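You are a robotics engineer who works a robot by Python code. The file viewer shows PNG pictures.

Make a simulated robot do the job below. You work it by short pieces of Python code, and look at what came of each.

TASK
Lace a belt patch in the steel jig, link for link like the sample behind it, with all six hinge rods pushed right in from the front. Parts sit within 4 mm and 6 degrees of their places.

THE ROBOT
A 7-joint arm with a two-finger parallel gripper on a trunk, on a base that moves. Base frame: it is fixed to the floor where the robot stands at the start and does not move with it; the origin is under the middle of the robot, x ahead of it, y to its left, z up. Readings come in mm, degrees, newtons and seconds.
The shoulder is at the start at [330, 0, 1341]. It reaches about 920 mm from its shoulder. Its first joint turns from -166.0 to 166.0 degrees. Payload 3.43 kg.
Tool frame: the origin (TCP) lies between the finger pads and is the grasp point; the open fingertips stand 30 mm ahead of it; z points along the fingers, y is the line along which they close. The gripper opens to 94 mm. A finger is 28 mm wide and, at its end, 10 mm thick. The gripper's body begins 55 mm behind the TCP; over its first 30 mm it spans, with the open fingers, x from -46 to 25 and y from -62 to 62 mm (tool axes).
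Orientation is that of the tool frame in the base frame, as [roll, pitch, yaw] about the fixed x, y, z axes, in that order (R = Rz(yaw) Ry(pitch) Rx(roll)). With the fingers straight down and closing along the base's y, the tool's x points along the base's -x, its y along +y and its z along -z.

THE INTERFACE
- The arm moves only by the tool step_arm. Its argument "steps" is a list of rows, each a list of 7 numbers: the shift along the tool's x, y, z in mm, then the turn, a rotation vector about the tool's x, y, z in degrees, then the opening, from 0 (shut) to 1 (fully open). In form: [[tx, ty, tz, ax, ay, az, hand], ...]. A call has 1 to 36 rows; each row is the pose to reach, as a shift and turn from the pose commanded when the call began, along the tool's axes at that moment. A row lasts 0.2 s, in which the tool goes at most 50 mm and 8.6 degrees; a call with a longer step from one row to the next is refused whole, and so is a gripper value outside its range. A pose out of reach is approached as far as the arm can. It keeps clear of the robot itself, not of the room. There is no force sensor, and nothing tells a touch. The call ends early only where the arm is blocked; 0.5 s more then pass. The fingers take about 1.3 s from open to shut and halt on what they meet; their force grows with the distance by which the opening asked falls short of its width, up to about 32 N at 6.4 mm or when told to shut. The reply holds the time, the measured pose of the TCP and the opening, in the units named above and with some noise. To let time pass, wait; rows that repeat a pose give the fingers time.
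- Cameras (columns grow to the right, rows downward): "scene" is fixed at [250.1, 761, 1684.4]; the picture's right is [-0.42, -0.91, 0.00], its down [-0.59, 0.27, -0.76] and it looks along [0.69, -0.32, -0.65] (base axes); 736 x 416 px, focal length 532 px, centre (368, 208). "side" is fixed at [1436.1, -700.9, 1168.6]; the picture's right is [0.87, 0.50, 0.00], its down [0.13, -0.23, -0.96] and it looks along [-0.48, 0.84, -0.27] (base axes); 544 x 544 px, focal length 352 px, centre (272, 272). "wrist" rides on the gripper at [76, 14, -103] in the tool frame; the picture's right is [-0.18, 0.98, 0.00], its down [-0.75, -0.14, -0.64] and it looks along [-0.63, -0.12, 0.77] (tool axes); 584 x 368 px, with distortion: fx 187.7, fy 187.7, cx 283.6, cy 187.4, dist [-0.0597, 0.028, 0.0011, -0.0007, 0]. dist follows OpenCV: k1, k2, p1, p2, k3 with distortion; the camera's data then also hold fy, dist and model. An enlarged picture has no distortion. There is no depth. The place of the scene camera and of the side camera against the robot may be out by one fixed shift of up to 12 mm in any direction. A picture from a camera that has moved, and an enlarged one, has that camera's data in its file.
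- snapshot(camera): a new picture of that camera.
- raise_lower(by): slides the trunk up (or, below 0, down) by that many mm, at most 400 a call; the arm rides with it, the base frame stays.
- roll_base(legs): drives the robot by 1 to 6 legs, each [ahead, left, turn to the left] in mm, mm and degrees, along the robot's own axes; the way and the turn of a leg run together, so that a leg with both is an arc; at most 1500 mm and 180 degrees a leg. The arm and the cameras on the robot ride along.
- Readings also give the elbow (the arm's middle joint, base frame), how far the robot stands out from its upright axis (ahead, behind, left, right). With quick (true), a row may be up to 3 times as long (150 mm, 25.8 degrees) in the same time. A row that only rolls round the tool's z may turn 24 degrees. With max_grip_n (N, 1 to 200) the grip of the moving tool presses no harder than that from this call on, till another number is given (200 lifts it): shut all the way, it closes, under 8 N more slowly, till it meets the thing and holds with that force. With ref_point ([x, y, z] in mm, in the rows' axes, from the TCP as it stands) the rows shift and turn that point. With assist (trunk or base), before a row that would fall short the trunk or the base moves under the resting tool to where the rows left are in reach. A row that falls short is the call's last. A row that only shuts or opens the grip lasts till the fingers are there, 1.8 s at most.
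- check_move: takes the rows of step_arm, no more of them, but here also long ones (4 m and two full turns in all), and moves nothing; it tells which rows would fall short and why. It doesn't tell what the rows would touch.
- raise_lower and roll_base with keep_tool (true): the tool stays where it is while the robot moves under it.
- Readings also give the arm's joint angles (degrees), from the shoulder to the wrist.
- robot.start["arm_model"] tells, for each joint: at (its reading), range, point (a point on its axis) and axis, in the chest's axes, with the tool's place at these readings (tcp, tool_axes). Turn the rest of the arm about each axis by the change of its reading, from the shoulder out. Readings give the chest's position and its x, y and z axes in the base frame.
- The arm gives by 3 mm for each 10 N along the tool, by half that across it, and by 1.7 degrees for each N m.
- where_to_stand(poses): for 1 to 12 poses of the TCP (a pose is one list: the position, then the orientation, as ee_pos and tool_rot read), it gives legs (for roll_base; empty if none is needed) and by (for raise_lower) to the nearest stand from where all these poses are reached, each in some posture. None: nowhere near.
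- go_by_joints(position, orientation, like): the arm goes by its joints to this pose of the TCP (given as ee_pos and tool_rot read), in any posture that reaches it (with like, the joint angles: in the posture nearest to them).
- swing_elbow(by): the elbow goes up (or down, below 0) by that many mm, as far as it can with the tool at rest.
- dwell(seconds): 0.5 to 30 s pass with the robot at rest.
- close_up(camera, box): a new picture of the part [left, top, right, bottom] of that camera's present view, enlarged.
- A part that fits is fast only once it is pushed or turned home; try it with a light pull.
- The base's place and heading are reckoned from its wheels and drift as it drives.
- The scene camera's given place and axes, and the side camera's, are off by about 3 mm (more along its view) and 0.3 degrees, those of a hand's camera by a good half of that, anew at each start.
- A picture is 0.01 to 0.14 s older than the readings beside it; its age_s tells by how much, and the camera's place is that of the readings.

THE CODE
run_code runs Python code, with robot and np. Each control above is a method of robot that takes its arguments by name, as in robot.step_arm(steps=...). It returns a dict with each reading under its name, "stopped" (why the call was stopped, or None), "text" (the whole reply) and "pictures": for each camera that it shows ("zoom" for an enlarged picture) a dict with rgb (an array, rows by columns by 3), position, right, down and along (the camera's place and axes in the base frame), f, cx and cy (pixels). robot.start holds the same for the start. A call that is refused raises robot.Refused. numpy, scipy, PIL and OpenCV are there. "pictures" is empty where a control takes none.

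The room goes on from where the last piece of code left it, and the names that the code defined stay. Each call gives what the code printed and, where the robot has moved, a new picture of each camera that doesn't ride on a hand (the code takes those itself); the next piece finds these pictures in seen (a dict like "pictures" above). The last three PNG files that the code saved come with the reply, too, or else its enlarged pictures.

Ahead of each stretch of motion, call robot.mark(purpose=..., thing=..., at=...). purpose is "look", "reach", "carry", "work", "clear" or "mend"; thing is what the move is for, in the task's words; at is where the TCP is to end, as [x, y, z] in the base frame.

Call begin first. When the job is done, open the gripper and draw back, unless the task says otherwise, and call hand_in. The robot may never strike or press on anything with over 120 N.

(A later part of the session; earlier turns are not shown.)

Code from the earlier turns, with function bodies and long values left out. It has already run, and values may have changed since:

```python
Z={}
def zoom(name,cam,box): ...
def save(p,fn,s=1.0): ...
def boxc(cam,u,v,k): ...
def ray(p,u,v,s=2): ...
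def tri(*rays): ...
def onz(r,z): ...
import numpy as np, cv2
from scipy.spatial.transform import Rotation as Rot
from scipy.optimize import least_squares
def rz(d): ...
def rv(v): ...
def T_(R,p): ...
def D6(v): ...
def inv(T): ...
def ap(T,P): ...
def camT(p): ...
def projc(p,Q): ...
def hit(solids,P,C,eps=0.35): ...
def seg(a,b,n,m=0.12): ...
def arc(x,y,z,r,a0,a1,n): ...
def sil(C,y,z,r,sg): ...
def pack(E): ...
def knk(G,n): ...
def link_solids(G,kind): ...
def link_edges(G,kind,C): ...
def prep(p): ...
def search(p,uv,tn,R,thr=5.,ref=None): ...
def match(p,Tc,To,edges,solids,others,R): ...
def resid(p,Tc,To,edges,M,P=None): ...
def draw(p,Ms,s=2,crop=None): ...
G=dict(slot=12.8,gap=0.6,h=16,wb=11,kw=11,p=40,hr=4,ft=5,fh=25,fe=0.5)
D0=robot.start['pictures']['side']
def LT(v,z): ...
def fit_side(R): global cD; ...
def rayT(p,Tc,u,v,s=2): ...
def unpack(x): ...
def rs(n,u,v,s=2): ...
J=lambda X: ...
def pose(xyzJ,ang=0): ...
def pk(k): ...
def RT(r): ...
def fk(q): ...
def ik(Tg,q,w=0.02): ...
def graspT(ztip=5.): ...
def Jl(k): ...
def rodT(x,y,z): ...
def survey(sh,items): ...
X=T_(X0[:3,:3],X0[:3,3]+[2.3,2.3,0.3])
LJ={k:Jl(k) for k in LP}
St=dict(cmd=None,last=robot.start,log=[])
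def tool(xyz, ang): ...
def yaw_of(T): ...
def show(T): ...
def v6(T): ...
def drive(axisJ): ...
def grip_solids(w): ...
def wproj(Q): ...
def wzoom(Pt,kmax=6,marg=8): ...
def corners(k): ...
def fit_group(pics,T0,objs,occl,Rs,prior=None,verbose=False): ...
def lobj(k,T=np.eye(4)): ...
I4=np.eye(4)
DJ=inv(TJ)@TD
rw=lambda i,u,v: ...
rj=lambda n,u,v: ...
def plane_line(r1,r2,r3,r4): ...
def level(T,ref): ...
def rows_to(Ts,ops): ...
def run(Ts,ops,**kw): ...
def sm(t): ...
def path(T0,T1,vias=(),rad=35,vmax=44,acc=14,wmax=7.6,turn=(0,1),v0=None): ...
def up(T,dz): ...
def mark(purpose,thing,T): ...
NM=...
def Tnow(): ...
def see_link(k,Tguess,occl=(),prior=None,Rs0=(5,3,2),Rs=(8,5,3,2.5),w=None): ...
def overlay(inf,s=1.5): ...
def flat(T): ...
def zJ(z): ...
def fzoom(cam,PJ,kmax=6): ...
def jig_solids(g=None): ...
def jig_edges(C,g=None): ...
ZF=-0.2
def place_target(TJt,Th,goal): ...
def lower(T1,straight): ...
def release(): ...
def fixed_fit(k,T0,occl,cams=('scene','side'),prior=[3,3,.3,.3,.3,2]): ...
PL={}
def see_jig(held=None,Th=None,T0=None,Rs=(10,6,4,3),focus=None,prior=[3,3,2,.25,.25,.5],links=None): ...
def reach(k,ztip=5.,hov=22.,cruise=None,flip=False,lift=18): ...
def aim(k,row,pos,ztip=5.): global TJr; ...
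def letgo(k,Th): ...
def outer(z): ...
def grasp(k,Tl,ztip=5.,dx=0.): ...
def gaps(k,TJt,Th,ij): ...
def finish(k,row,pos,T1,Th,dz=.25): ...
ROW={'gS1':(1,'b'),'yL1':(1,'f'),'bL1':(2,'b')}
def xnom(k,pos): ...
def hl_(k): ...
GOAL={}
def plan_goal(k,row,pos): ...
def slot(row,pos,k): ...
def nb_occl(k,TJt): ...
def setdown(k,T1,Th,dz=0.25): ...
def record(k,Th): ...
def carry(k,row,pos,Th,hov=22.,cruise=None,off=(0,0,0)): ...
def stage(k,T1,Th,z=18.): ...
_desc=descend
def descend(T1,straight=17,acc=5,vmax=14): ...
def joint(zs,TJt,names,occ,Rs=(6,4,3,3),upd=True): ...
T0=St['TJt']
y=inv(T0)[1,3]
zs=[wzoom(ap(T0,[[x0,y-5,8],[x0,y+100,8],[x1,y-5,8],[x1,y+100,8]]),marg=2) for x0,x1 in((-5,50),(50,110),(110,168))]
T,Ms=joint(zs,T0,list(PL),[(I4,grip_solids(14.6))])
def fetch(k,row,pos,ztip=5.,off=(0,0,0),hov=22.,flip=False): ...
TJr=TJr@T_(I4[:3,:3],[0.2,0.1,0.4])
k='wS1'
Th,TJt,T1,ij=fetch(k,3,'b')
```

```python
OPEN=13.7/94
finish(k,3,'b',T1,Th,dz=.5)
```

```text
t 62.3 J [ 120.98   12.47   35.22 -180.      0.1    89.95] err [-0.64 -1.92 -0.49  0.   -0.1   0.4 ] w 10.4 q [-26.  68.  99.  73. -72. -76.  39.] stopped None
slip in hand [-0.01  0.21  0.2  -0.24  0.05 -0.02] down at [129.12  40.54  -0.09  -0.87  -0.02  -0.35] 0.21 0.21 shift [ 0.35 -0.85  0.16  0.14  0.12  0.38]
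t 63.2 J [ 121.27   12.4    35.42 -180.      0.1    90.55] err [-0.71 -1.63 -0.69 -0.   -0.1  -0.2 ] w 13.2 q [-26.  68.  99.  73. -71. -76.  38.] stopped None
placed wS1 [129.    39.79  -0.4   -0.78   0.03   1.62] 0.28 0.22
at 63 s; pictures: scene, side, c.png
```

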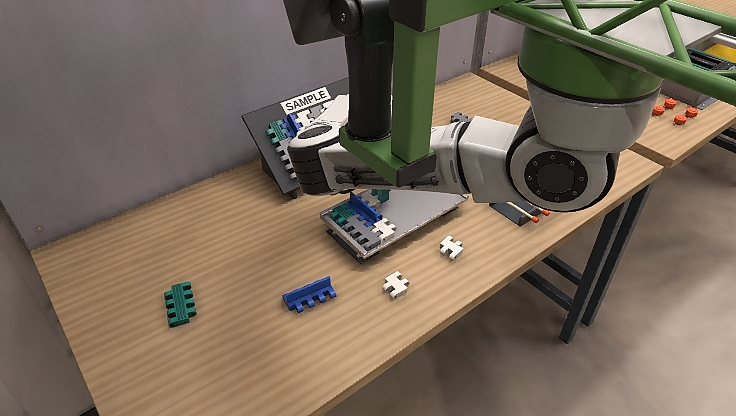

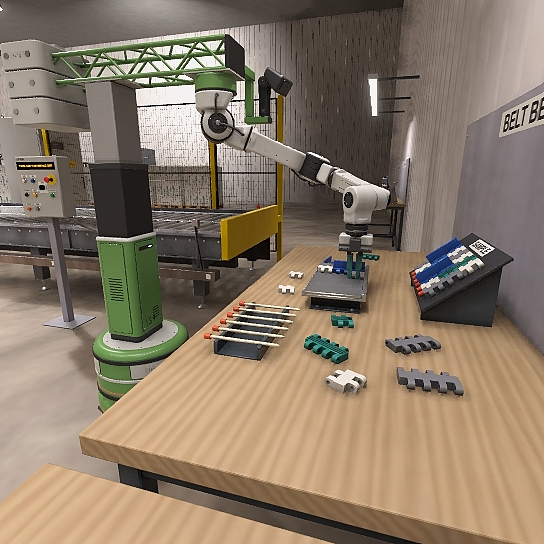

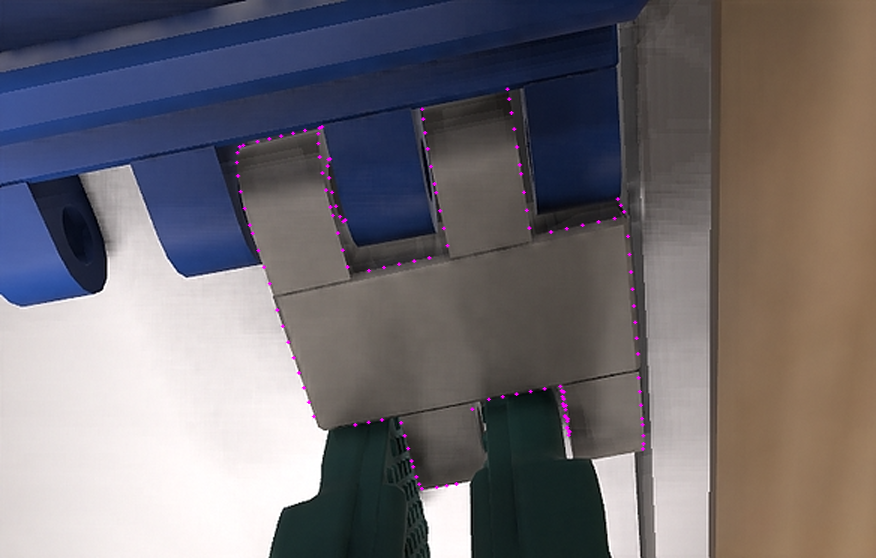

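```python
k='gL1';Th,TJt,T1,ij=fetch(k,3,'f')
```

```text
goal gL1 53.39 40.27 margins 1.15 1.3
t 67.0 J [139.41 491.87  13.82 180.     0.    73.75] err [ 0.01 -1.63 -1.83 -0.   -0.    0.19] w 13.2 q [-58.  69.  96.  38. -82. -70. 123.] stopped None
grasp from here [ 0.77  0.51 23.09  0.16  0.04 -0.15] 641 674 0.14
t 69.7 J [140.53 491.8  -10.88 180.     0.    73.75] err [-0.52 -1.05 -0.22 -0.   -0.    0.33] w 10.6 q [-55.  67.  95.  32. -81. -68. 126.] stopped None
gripped [ 0.13 -0.25  0.86  0.18  0.09  0.21] 459 0.16
t 74.0 J [ 46.91  14.59  57.22 180.    -0.2   89.75] err [ 1.03 -0.23 -0.42 -0.    0.2   0.25] w 10.5 q [-33.  68. 101.  92. -68. -81.  27.] stopped None
in hand [ 0.1  -0.31  0.84 -0.12  0.12  0.19] 496 0.2
held in J [54.21 40.46 22.58  0.27 -0.07 -0.04] 1414 1460 0.34 shift [-0.63 -0.86  0.52 -0.39  0.19  0.23]
move [-0.2  -0.8  22.78  0.    0.   -0.04]
  nb bL1 [103.72  79.98  -0.31] was [103.75  80.2   -0.32] 477 0.32
  nb wS2 [28.57 80.98 -0.31] was [28.52 81.   -0.48] 303 0.4
  nb wS1 [129.02  39.81   1.5 ] was [129.    39.79   1.62] 277 0.19
at 74 s; pictures: scene, side, a.png, b.png
```

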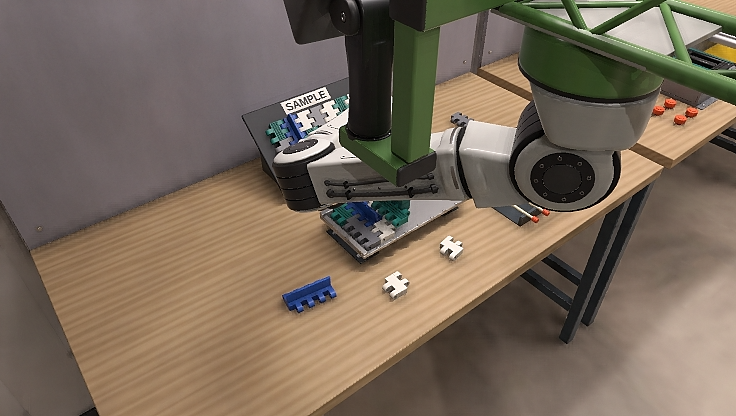

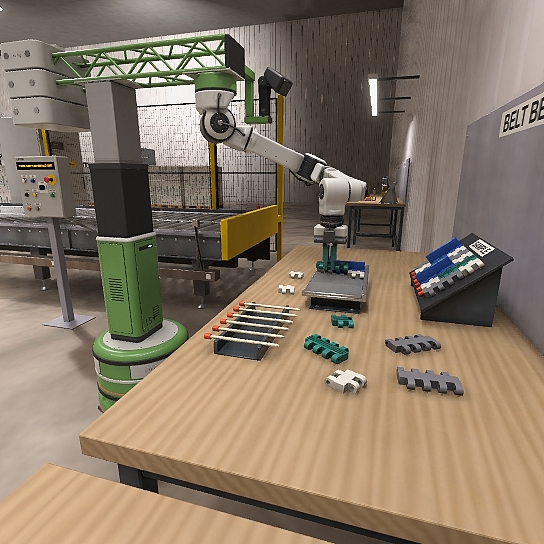

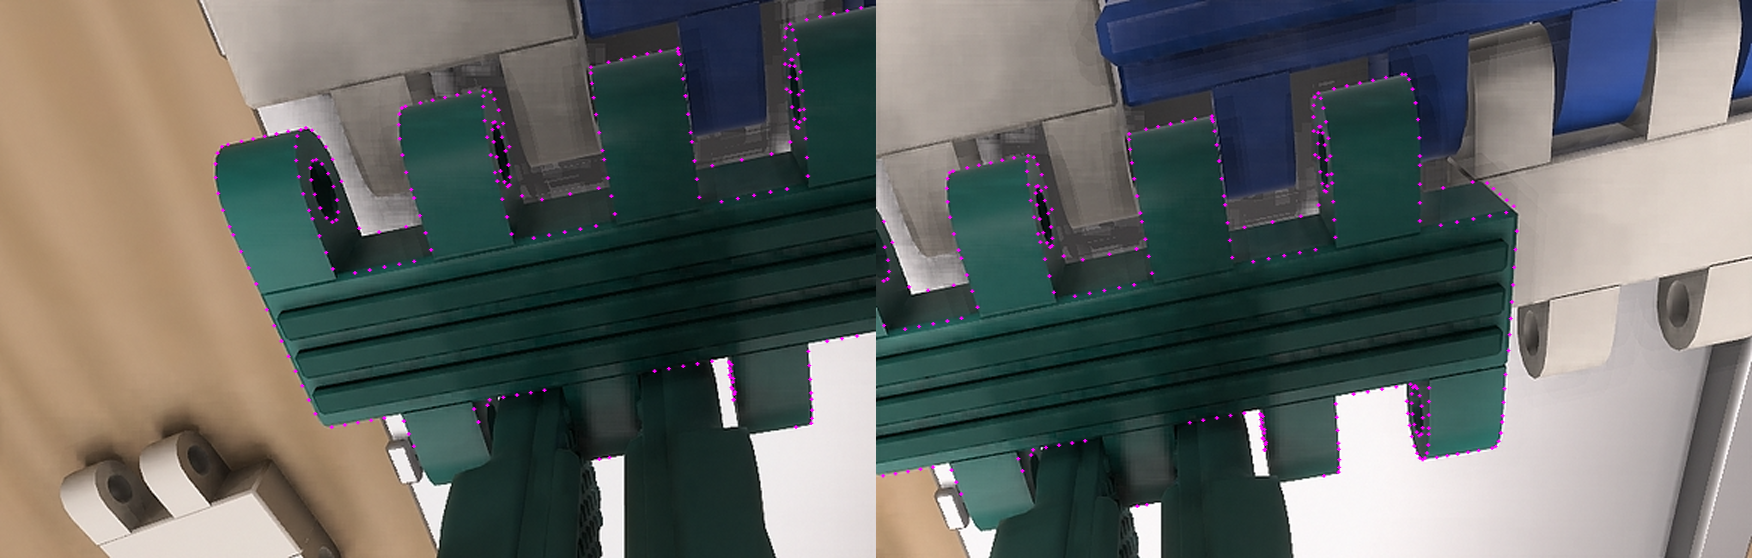

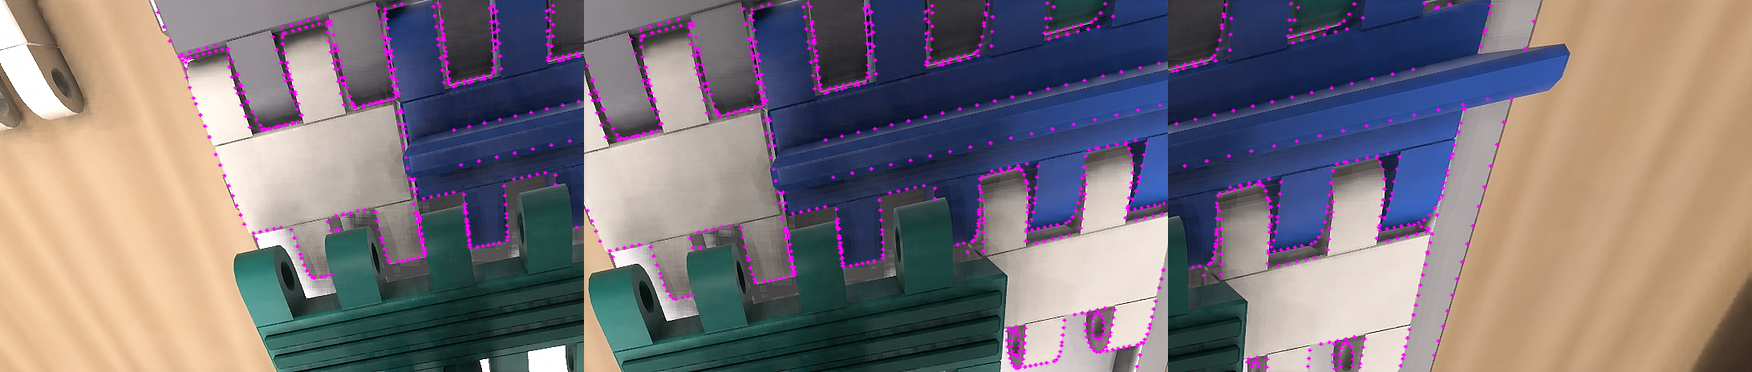

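```python
def reaim(k,TJt,Th,ij):
    y=(inv(TJt)@Th)[1,3];names=[j for j in PL if abs(PL[j][1,3]-y)<90]
    T,Ms=joint(ij['zs'],TJt,names,[(I4,grip_solids(St['last']['grip_width'])),(Th,link_solids(G,k))],Rs=(4,3,3))
    plan_goal(k,*ROW[k]);T1=place_target(T,Th,GOAL[k]);print('held',show(inv(T)@Th),'move',v6(inv(St['cmd'])@T1));return T1
T1=reaim(k,TJt,Th,ij)
OPEN=13.9/94
finish(k,3,'f',T1,Th,dz=.3)
```

```text
joint e 0.31 jig pts 32 frame change [-0.12 -0.02  0.61 -0.29  0.12 -0.07]
   gS1 [128.72 120.02   0.6 ] change [-0.21 -0.11 -0.09] 23
   yL1 [ 53.84 120.04  -0.15] change [-0.08  0.09  0.02] 299
   bL1 [103.71  80.14  -0.32] change [-0.04 -0.07  0.  ] 462
   wS2 [28.59 80.93 -0.18] change [ 0.07 -0.07  0.3 ] 294
   wS1 [129.   40.    1.5] change [ 0.01  0.21 -0.12] 271
goal gL1 53.35 40.25 margins 1.15 1.37
held [54.23 40.43 22.29  0.55 -0.19  0.04] move [-0.19 -0.9  22.49  0.    0.    0.04]
t 75.3 J [  45.38   15.49   35.02 -179.9    -0.2    89.75] err [ 2.11 -0.87 -0.41  0.1   0.2   0.21] w 10.5 q [-33.  66. 102.  90. -66. -79.  28.] stopped None
slip in hand [-0.    0.11  0.05 -0.15 -0.05 -0.09] down at [52.35 40.13  0.39  0.13 -0.09 -0.12] 0.26 0.29 shift [ 0.38 -0.41  0.54 -0.41  0.15  0.18]
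t 76.2 J [  45.79   15.49   35.12 -179.9    -0.2    89.75] err [ 2.11 -0.45 -0.51  0.1   0.2   0.21] w 13.3 q [-33.  66. 102.  90. -66. -79.  28.] stopped None
placed gL1 [52.54 40.01 -0.58 -0.11 -0.22 -0.35] 0.26 0.29
at 76 s; pictures: scene, side, c.png
```

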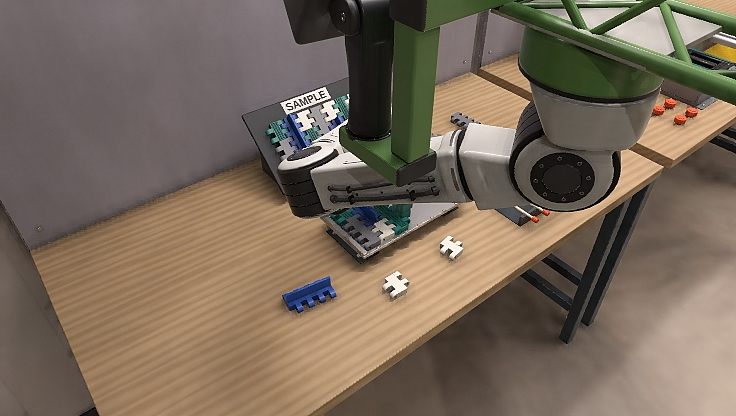

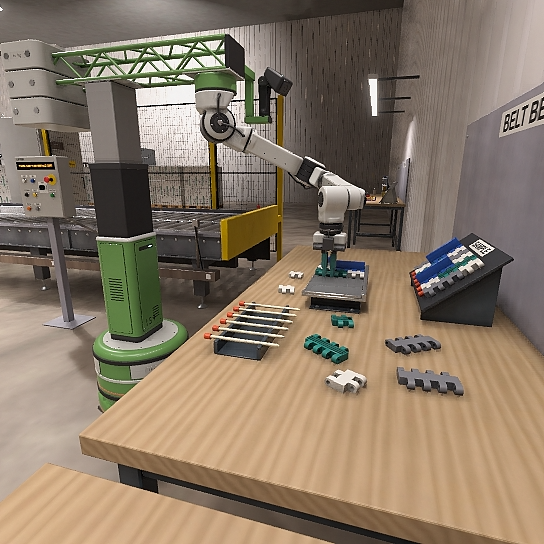

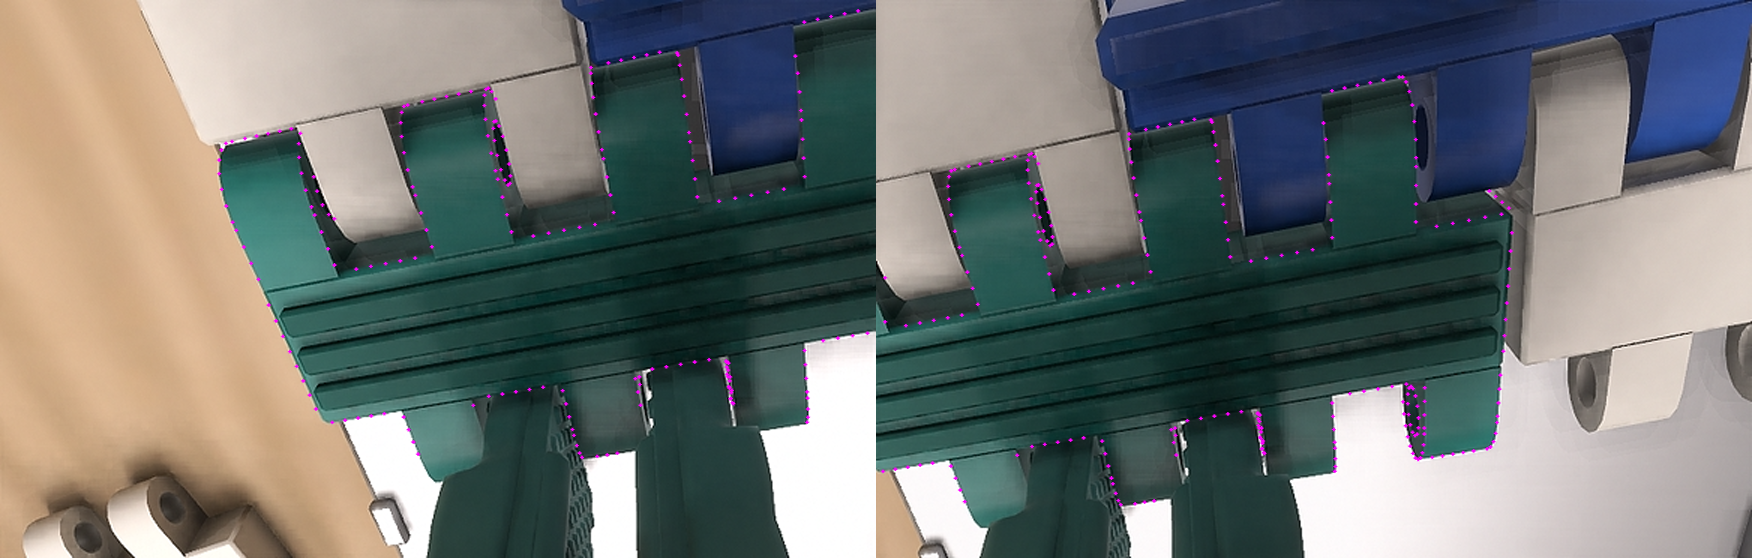

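```python
T1=up(St['cmd'],55);mark('clear',NM['gL'],T1);run(path(St['cmd'],T1,acc=10),OPEN)
cmd0=St['cmd'].copy();b0=St['last']['robot x, y, heading']
tg=ap(TJr,[126,-370,90]);robot.mark(purpose='reach',thing=NM['yL'],at=[float(v) for v in tg])
r=drive([-630,-235]);b1=r['robot x, y, heading']
Bm=lambda b:T_(rz(b[2]),[b[0],b[1],0]);St['cmd']=flat(Bm(b1)@inv(Bm(b0))@cmd0);print(v6(inv(St['cmd'])@RT(r)))
w=robot.snapshot(camera='wrist')['pictures']['wrist'];save(w,'a.png',2)
```

```text
t 77.6 J [  45.04   12.89   90.02 -179.8    -0.2    89.65] err [-0.49 -1.2  -0.41  0.2   0.2   0.31] w 13.3 q [-34.  71.  99.  95. -70. -84.  26.] stopped None
leg [80.57619142030028, -395.8661412983602, 0.2520902515072141]
time: 80.3
ee_pos: [1235.6, -62.8, 954.2]
tool_rot: [-179.8, -0.1, 104.0]
grip_width: 13.3
joint angles: [-33.6, 70.6, 99.0, 95.3, -69.8, -83.5, 25.7]
elbow: [1051.5, 208.9, 1211.3]
trunk travel left (down, up): [-535.0, 75.0]
robot x, y, heading: [468.5, -104.4, 13.8]
stands out: [860.0, 450.0, 336.0, 320.0]
chest position: [789.5, -25.7, 1339.6]
chest axes: [[0.9702, 0.2424, -0.0003], [-0.2424, 0.9702, 0.0001], [0.0003, 0.0, 1.0]]
[ 1.76 -1.7   0.19  0.2   0.1   0.01]
at 80 s; pictures: scene, side, a.png
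```

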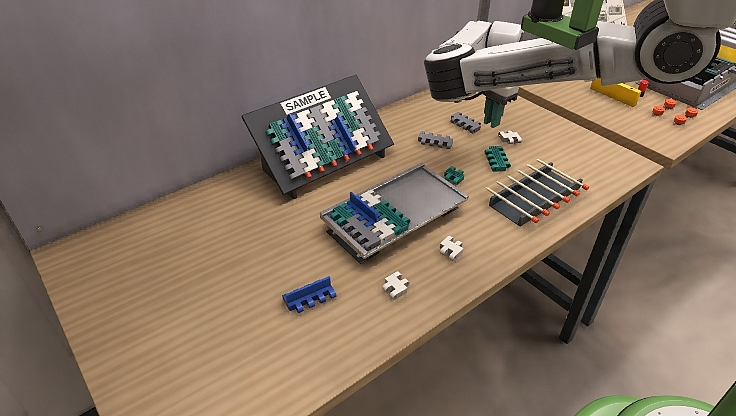

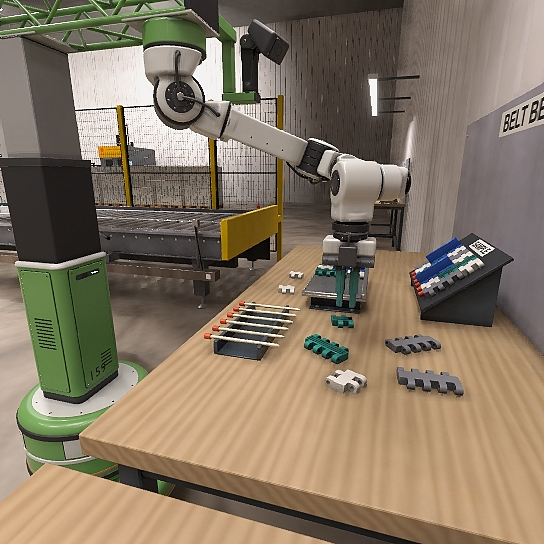

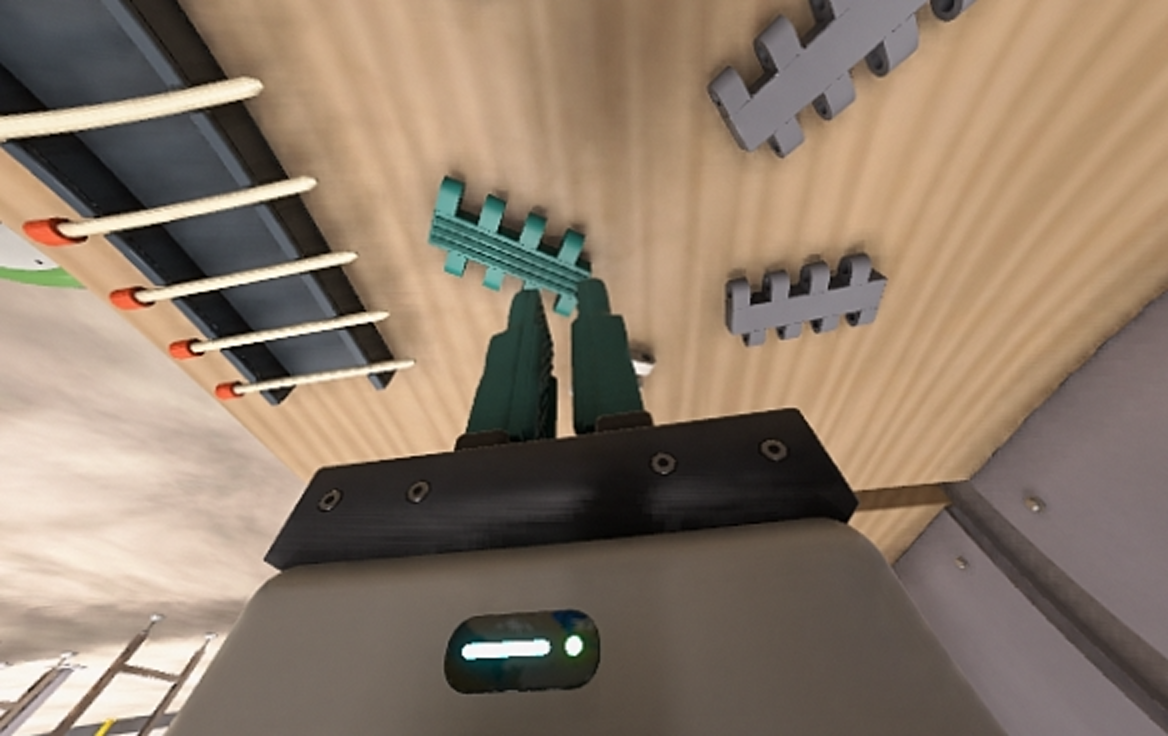

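```python
def reregister(ks,w):
    global TJr
    T0=inv(St['cmd'])@TJr;occ=[(I4,grip_solids(St['last']['grip_width']))]
    T1,inf=fit_group([(w,X)],T0,[lobj(k,LJ[k]) for k in ks],occ,[8,6,4,3,2,1.5],prior=[20,20,2,.3,.3,2],verbose=False)
    zs=[wzoom(ap(T1@LJ[k],corners(k))) for k in ks]
    T2,inf=fit_group([(z,X) for z in zs],T1,[lobj(k,LJ[k]) for k in ks],occ,[8,5,3,3],prior=[5,5,2,.3,.3,2]);inf['zs']=zs
    print('shift',v6(inv(TJr)@St['cmd']@T2),inf['n'],inf['nv'],inf['e']);return T2,inf
T2,inf=reregister(['gL2','yL2','yL3'],w);save(overlay(inf,1),'a.png')
TJr=level(St['cmd']@T2,inv(T2)[:3,3]-[0,0,100])
def scene_check(names=None,upd=False,cams=('scene',)):
    out={}
    for j in names or PL:
        Tf,i1=fixed_fit(j,PL[j],[(PL[i],link_solids(G,i)) for i in PL if i!=j and abs(PL[i][1,3]-PL[j][1,3])<130],cams=cams,prior=[2,2,.001,.001,.001,2])
        print(j,ROW[j],show(Tf)[[0,1,5]],'wrist said',show(PL[j])[[0,1,5]],i1['n'],i1['e']);out[j]=Tf
    return out
sc=scene_check()
save(fzoom('scene',np.array([[0,160,0],[160,160,0],[0,0,0],[160,0,30]])),'b.png',2)
```

```text
shift [ 1.21 -1.39 -2.35 -0.38  0.05 -0.14] 1090 1115 0.21
gS1 (1, 'b') [128.85 120.23   0.43] wrist said [128.72 120.02   0.6 ] 175 0.26
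yL1 (1, 'f') [ 54.   119.98  -0.18] wrist said [ 53.84 120.04  -0.15] 339 0.26
bL1 (2, 'b') [103.71  80.33  -0.32] wrist said [103.71  80.14  -0.32] 188 0.27
wS2 (2, 'f') [28.7  80.99 -0.26] wrist said [28.59 80.93 -0.18] 152 0.35
wS1 (3, 'b') [129.04  40.19   1.28] wrist said [129.   40.    1.5] 130 0.27
gL1 (3, 'f') [52.62 40.26 -0.32] wrist said [52.54 40.01 -0.35] 299 0.25
at 80 s; pictures: a.png, b.png
```

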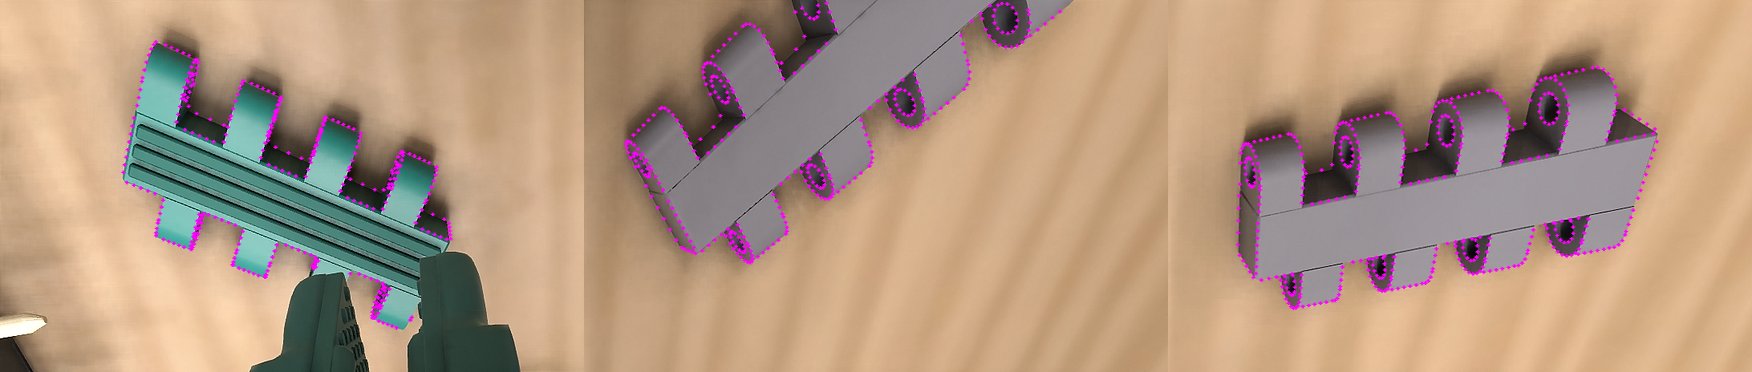

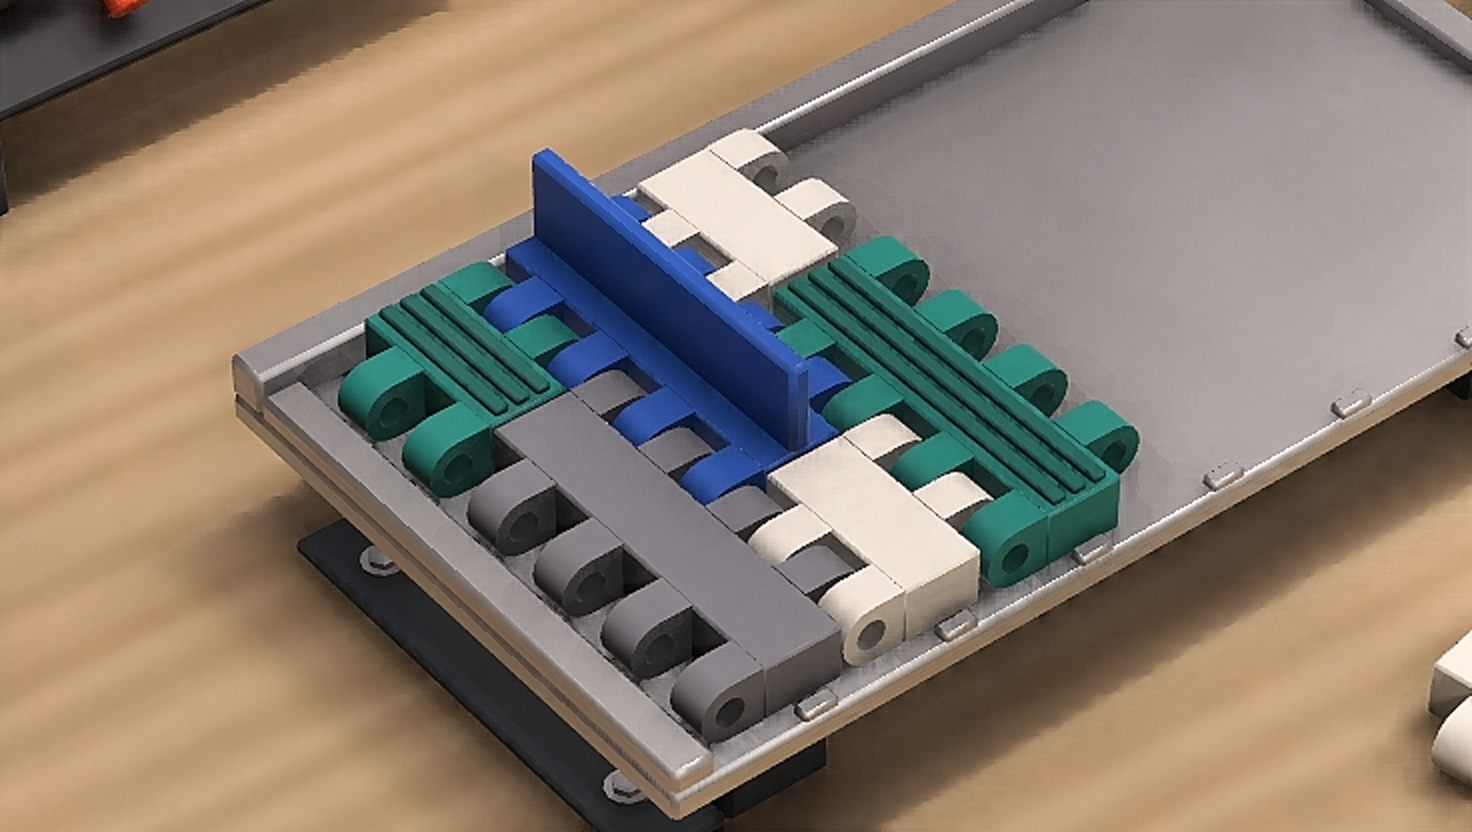

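```python
import inspect
for j in PL:
    a,b=show(PL[j]),show(sc[j]);PL[j]=LT([(a[0]+b[0])/2,(a[1]+b[1])/2,(a[5]+b[5])/2],ZF)
def path(T0,T1,vias=(),rad=35,vmax=44,acc=14,wmax=7.6,turn=(0,1),tail=0):
    W=[T0[:3,3]]+[np.array(v,float) for v in vias]+[T1[:3,3]];pts=[W[0]]
    for i in range(1,len(W)-1):
        a,b,c=W[i-1],W[i],W[i+1];la,lc=np.linalg.norm(b-a),np.linalg.norm(c-b)
        r_=rad[i-1] if not np.isscalar(rad) else (rad,rad)
        ra=min(max(r_[0],0),la*(1 if i==1 else .5));rc=min(max(r_[1],0),lc*(1 if i==len(W)-2 else .5))
        p0=b+(a-b)/max(la,1e-6)*ra;p2=b+(c-b)/max(lc,1e-6)*rc
        pts+=list(np.linspace(pts[-1],p0,40)[1:]);t=np.linspace(0,1,30)[1:,None];pts+=list((1-t)**2*p0+2*t*(1-t)*b+t*t*p2)
    pts+=list(np.linspace(pts[-1],W[-1],40)[1:]);pts=np.array(pts)
    s=np.r_[0,np.cumsum(np.linalg.norm(np.diff(pts,axis=0),axis=1)+1e-9)];L=s[-1];N=600
    ss=np.linspace(0,L,N);pts=np.stack([np.interp(ss,s,pts[:,i]) for i in range(3)],1)
    rvec=Rot.from_matrix(T0[:3,:3].T@T1[:3,:3]).as_rotvec();ang=np.degrees(np.linalg.norm(rvec))
    a,b=(turn[0],L-turn[1]) if turn!=(0,1) else (0,L)
    u=np.clip((ss-a)/max(b-a,1e-6),0,1);u=.5*u+.5*sm(u)
    ds=L/(N-1);v=np.minimum(vmax,wmax/np.maximum(np.gradient(u)*ang/ds,1e-9))
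    d1=np.gradient(pts,ds,axis=0);kap=np.linalg.norm(np.gradient(d1,ds,axis=0),axis=1);v=np.minimum(v,np.sqrt(acc*1.6/np.maximum(kap,1e-6)).clip(8))
    if tail: v=np.where(L-ss<tail,np.minimum(v,np.sqrt(.25+2*3.*(L-ss))),v)
    v[0]=v[-1]=0.5
    for i in range(1,N): v[i]=min(v[i],np.sqrt(v[i-1]**2+2*acc*ds))
    for i in range(N-2,-1,-1): v[i]=min(v[i],np.sqrt(v[i+1]**2+2*acc*ds))
    t=np.r_[0,np.cumsum(2*ds/(v[1:]+v[:-1]))];n=int(np.ceil(t[-1]));tt=np.linspace(0,t[-1],n+1)[1:]
    Ts=[T_(T0[:3,:3]@Rot.from_rotvec(rvec*np.interp(x,t,u)).as_matrix(),[np.interp(x,t,pts[:,i]) for i in range(3)]) for x in tt]
    Ts[-1]=T1.copy();return Ts
def go(Ts,op,purpose,thing,Tm):
    c=robot.check_move(steps=rows_to(Ts,[op]*len(Ts) if np.isscalar(op) else op))
    if not c['text'].startswith('every'): print(c['text']);raise RuntimeError('reach')
    mark(purpose,thing,Tm);return run(Ts,op)
def carry(k,row,pos,Th,hov=22.,cruise=None,off=(0,0,0)):
    cruise=cruise or St.get('cruise',58)
    Tp=flat(TJr@slot(row,pos,k)@inv(Th));T1=up(Tp,hov);T1[:3,3]+=TJr[:3,:3]@np.array(off,float);T0=St['cmd'];zc=Tp[2,3]+cruise
    Ts=path(T0,T1,vias=[[*T0[:2,3],zc],[*T1[:2,3],zc]],rad=[(45,50),(35,min(cruise-hov-10,12))],turn=(35,25),acc=12,tail=12)
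    return go(Ts,0.,'carry',NM[k[:2]],Tp)
def reach(k,ztip=5.,hov=22.,cruise=None,flip=False,lift=18):
    if flip: LJ[k]=LJ[k]@T_(rz(180),[0,0,0])
    Tg=flat(TJr@LJ[k]@graspT(ztip));T1=up(Tg,hov);T0=St['cmd'];zc=zJ(cruise or St.get('cruiseR',90))
    if T0[2,3]>zc-10: Ts=path(T0,T1,vias=[[*T1[:2,3],T0[2,3]]],rad=[(140,T0[2,3]-T1[2,3]-14)],turn=(0,16),acc=12,tail=10)
    else: Ts=path(T0,T1,vias=[[*T0[:2,3],zc],[*T1[:2,3],zc]],rad=[(zc-T0[2,3]-lift,60),(70,zc-T1[2,3]-14)],turn=(lift+4,16),acc=12,tail=10)
    go(Ts,OPEN,'reach',NM[k[:2]],Tg)
    Tl,inf=see_link(k,inv(St['cmd'])@TJr@LJ[k],prior=[5,5,3,.3,.3,2],Rs0=(6,4,3,2));print('grasp from here',v6(Tl@graspT(ztip)),inf['n'],inf['nv'],inf['e'])
    return Tl,inf
St['cruise']=46
k='yL2';Th,TJt,T1,ij=fetch(k,4,'b',hov=24)
```

```text
goal yL2 103.48 0.1 margins 0.38 0.38
t 83.3 J [ 275.79 -337.84   12.16  180.     -0.1   123.28] err [ 2.81 -1.82 -0.17 -0.    0.1   0.21] w 13.3 q [-22.  64.  89.  52. -69. -75.  24.] stopped None
grasp from here [-0.06 -0.01 22.17  0.08 -0.17 -0.27] 648 657 0.18
t 86.3 J [ 276.46 -337.18  -10.04 -179.9    -0.1   123.58] err [ 3.05 -0.87 -0.14  0.1   0.1   0.18] w 10.5 q [-20.  64.  91.  48. -70. -72.  25.] stopped None
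gripped [ 0.21 -0.07 -0.68 -0.34  0.13 -0.22] 516 0.19
t 90.1 J [ 94.57 -24.5   59.16 180.    -0.3   89.98] err [ 2.1  -2.66 -0.36 -0.    0.3   0.02] w 0.3 q [-78.  74. 107.  94. -72. -75.  70.] stopped None
in hand [-0.42 -0.14 -3.17 -1.22  1.02 -0.29] 122 0.38
held in J [102.2   -1.02  21.57  -0.91   0.83  -0.22] 1491 1496 0.29 shift [ 0.79  0.99 -0.6  -0.32  0.19 -0.07]
move [ 1.1   1.39 21.77  0.    0.   -0.22]
  nb wS1 [129.06  40.11   1.47] was [129.02  40.09   1.39] 274 0.26
  nb gL1 [52.56 40.21 -0.31] was [52.58 40.13 -0.34] 695 0.22
at 90 s; pictures: scene, side, a.png, b.png
```

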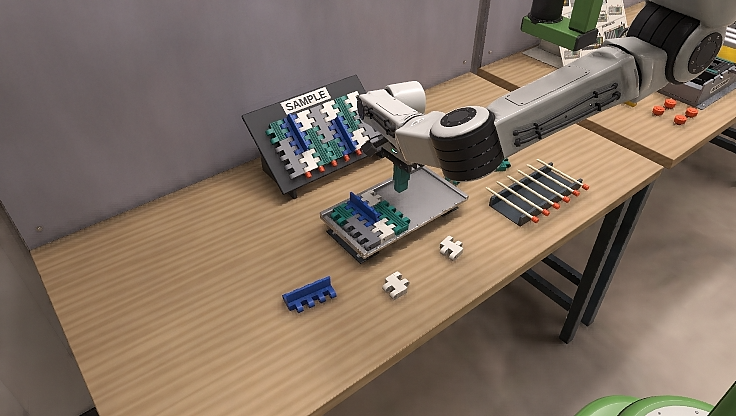

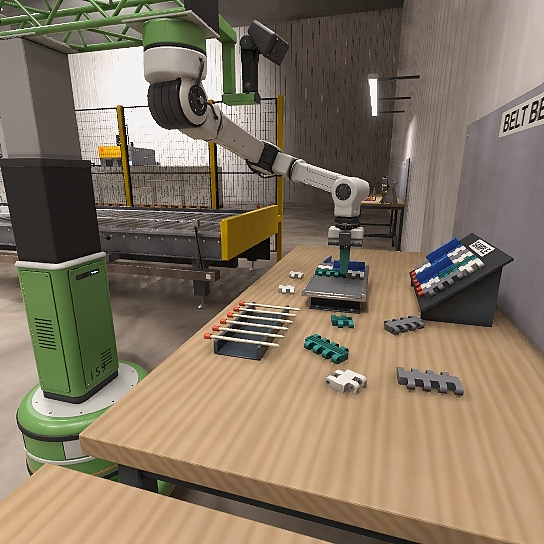

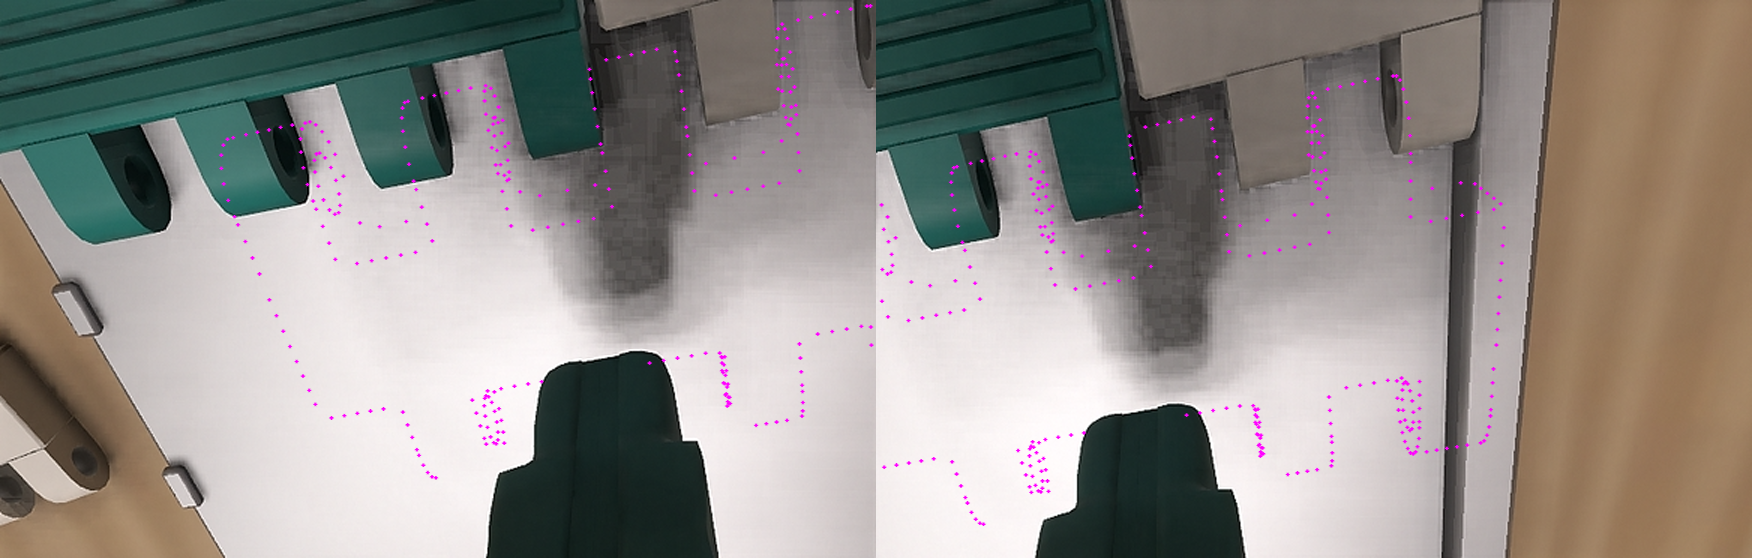

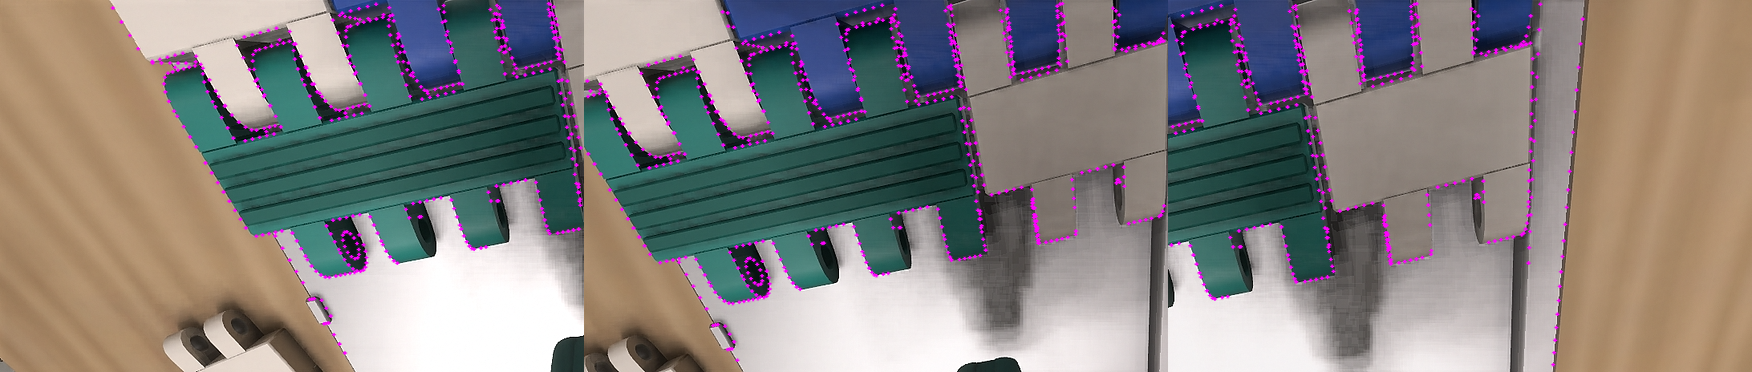

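```python
p=zoom('d_drop','side',boxc('side',405,326,6));save(p,'a.png',2)
p=zoom('d_sample2','side',[400,225,520,335]);save(np.hstack([p['rgb'],Z['d_sample']['rgb']]),'b.png',1.5)
print(onz(rayT(D0,DJ,405,325,1),-37))
w=robot.snapshot(camera='wrist')['pictures']['wrist'];save(w,'c.png',2)
print(St['last']['text'])
```

```text
[ 260.78 -213.94  -37.  ]
time: 90.1
ee_pos: [1119.1, 270.2, 924.0]
tool_rot: [180.0, -0.3, 103.8]
grip_width: 0.3
joint angles: [-78.4, 74.4, 107.0, 93.6, -72.5, -74.7, 70.2]
elbow: [809.2, 330.4, 1232.4]
joints allow a turn about the tool's z of: [100.0, -270.0]
trunk travel left (down, up): [-535.0, 75.0]
robot x, y, heading: [468.5, -104.3, 13.8]
stands out: [792.0, 450.0, 412.0, 320.0]
chest position: [788.9, -24.3, 1337.2]
chest axes: [[0.9702, 0.2425, -0.0002], [-0.2425, 0.9702, -0.0001], [0.0001, 0.0002, 1.0]]
at 90 s; pictures: a.png, b.png, c.png
```

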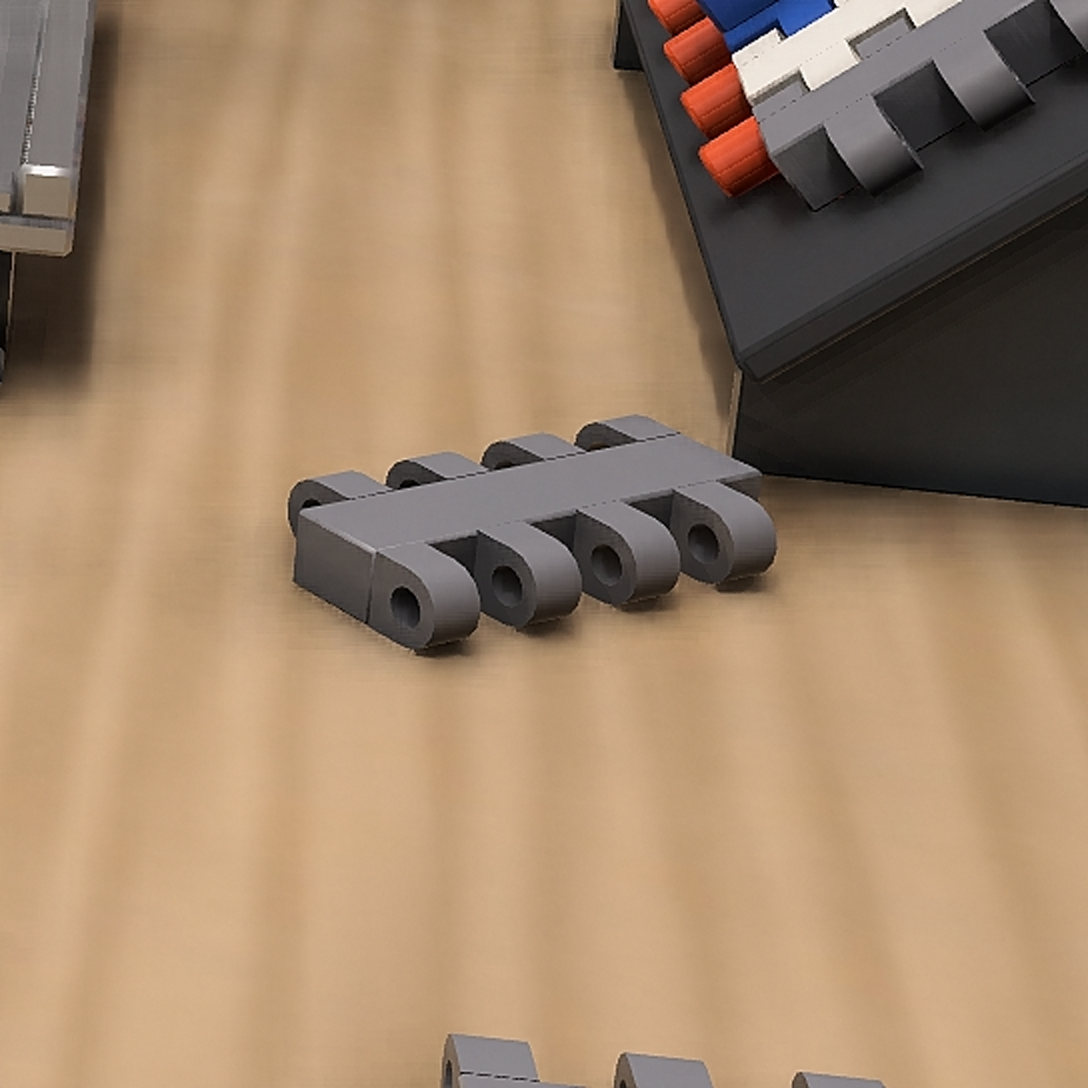

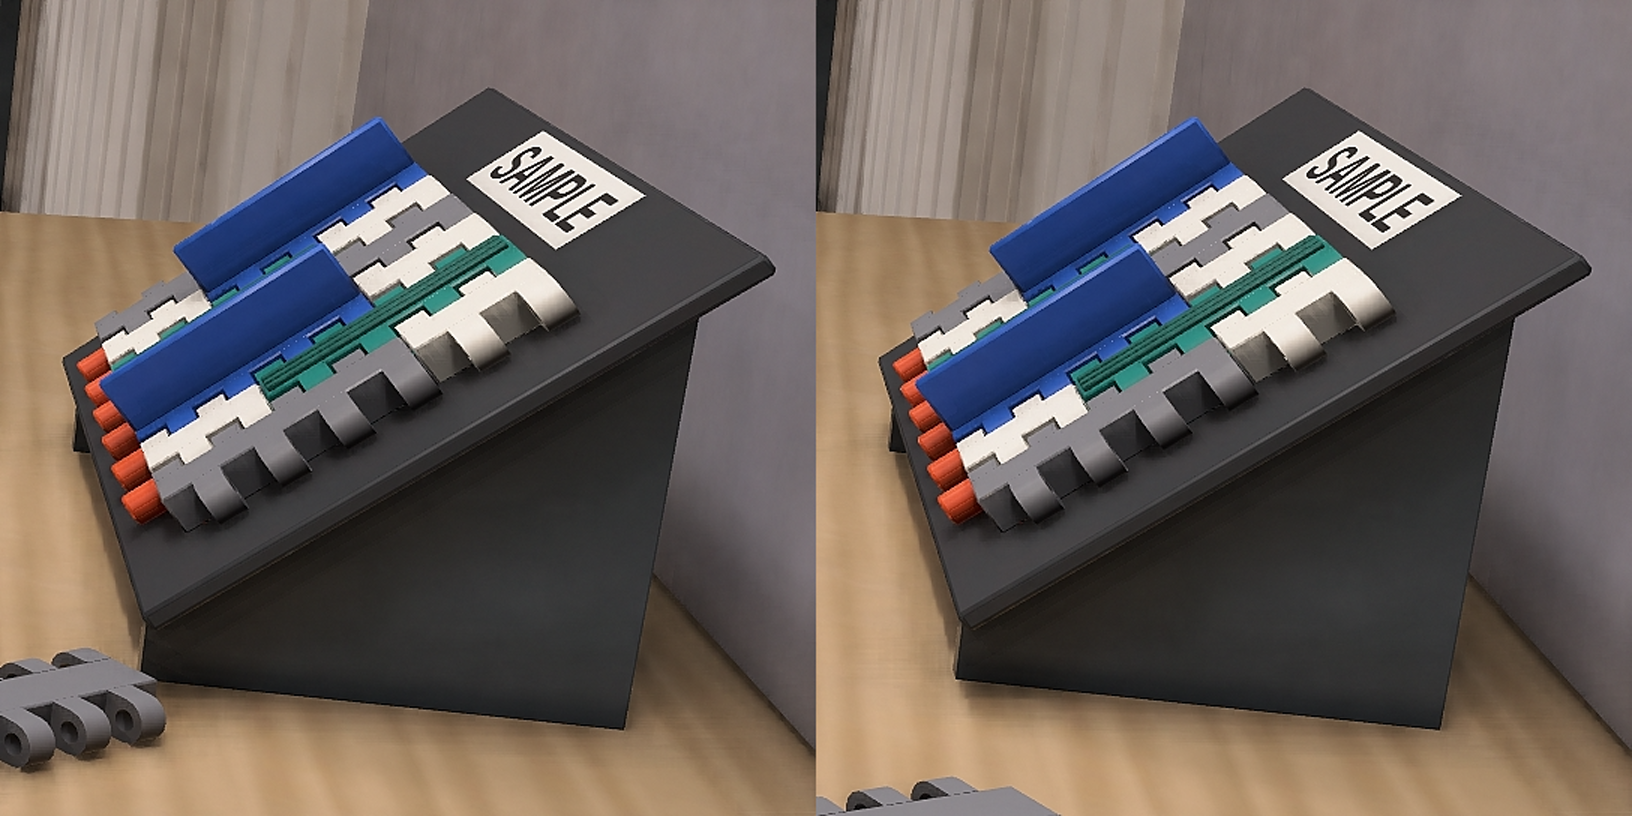

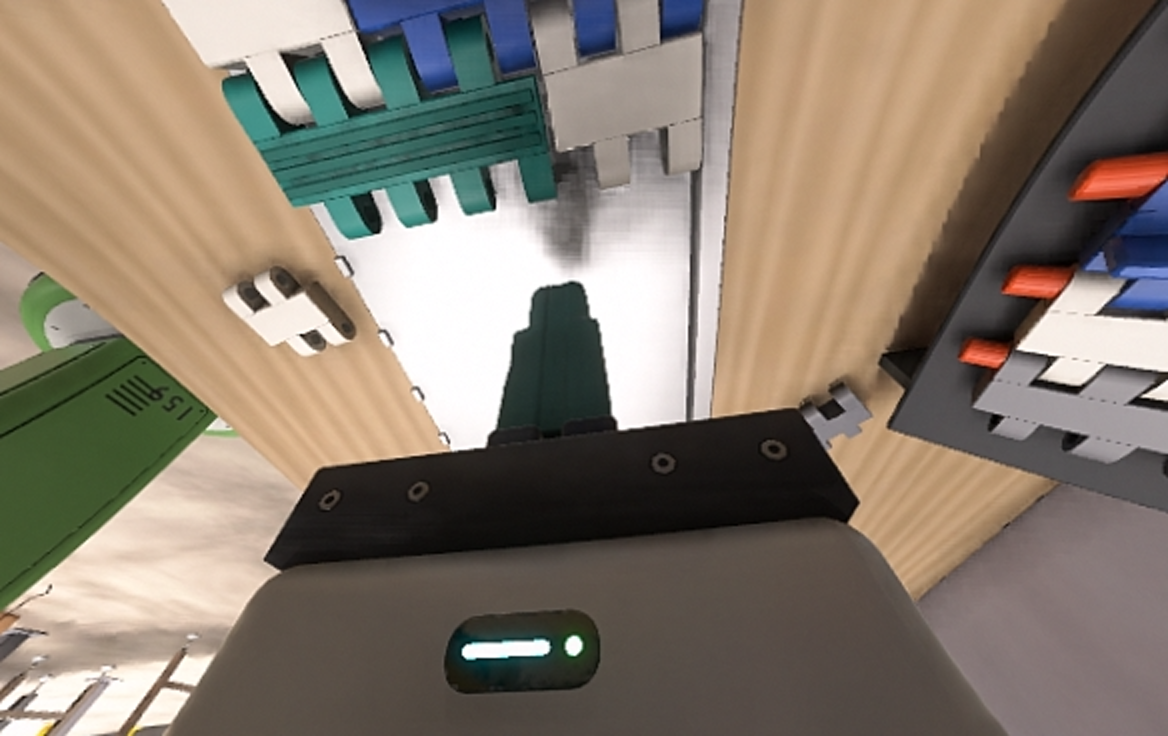

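```python
def knk(G,n):
    m=-1 if G.get('mir') else 1
    return [((i-(n-1)/2)*G['slot'],m*(1 if i%2==0 else -1)) for i in range(n)]
GM=dict(G,mir=True)
_lobj=lobj
def lobj(k,T=np.eye(4)):
    g=GM if k[0]=='m' else G
    return (T,lambda C:link_edges(g,k,C),link_solids(g,k))
ZT=LJ['yL3'][2,3]
P=[onz(rayT(Z['d_drop'],DJ,*u),ZT+15.8) for u in((337,531),(720,452))];d=P[1]-P[0];c=(P[0]+P[1])/2
Tm=T_(rz(np.degrees(np.arctan2(d[1],d[0]))),[c[0],c[1],ZT]);print(show(Tm),np.linalg.norm(d))
for kk in('yL','mL'):
    T,i1=fit_group([(Z['d_drop'],DJ)],Tm,[lobj(kk)],[],[8,5,3,2],prior=[5,5,.001,.001,.001,5]);print(kk,show(T),i1['n'],i1['nv'],i1['e'])
Tm=T;save(draw(Z['d_drop'],[i1['Ms'][0][3]],2)[300:760],'a.png')
p=zoom('s_grip','scene',boxc('scene',395,160,6));save(p,'b.png',2)
p=zoom('d_grip2','side',boxc('side',345,225,3.5));save(p,'c.png',2)
```

```text
[ 258.06 -212.09  -45.01    0.      0.     39.8 ] 98.520958123893
yL [ 256.98 -212.39  -45.01   -0.      0.     39.71] 220 398 0.21
mL [ 258.18 -211.83  -45.01   -0.      0.     39.58] 373 381 0.21
at 90 s; pictures: a.png, b.png, c.png
```

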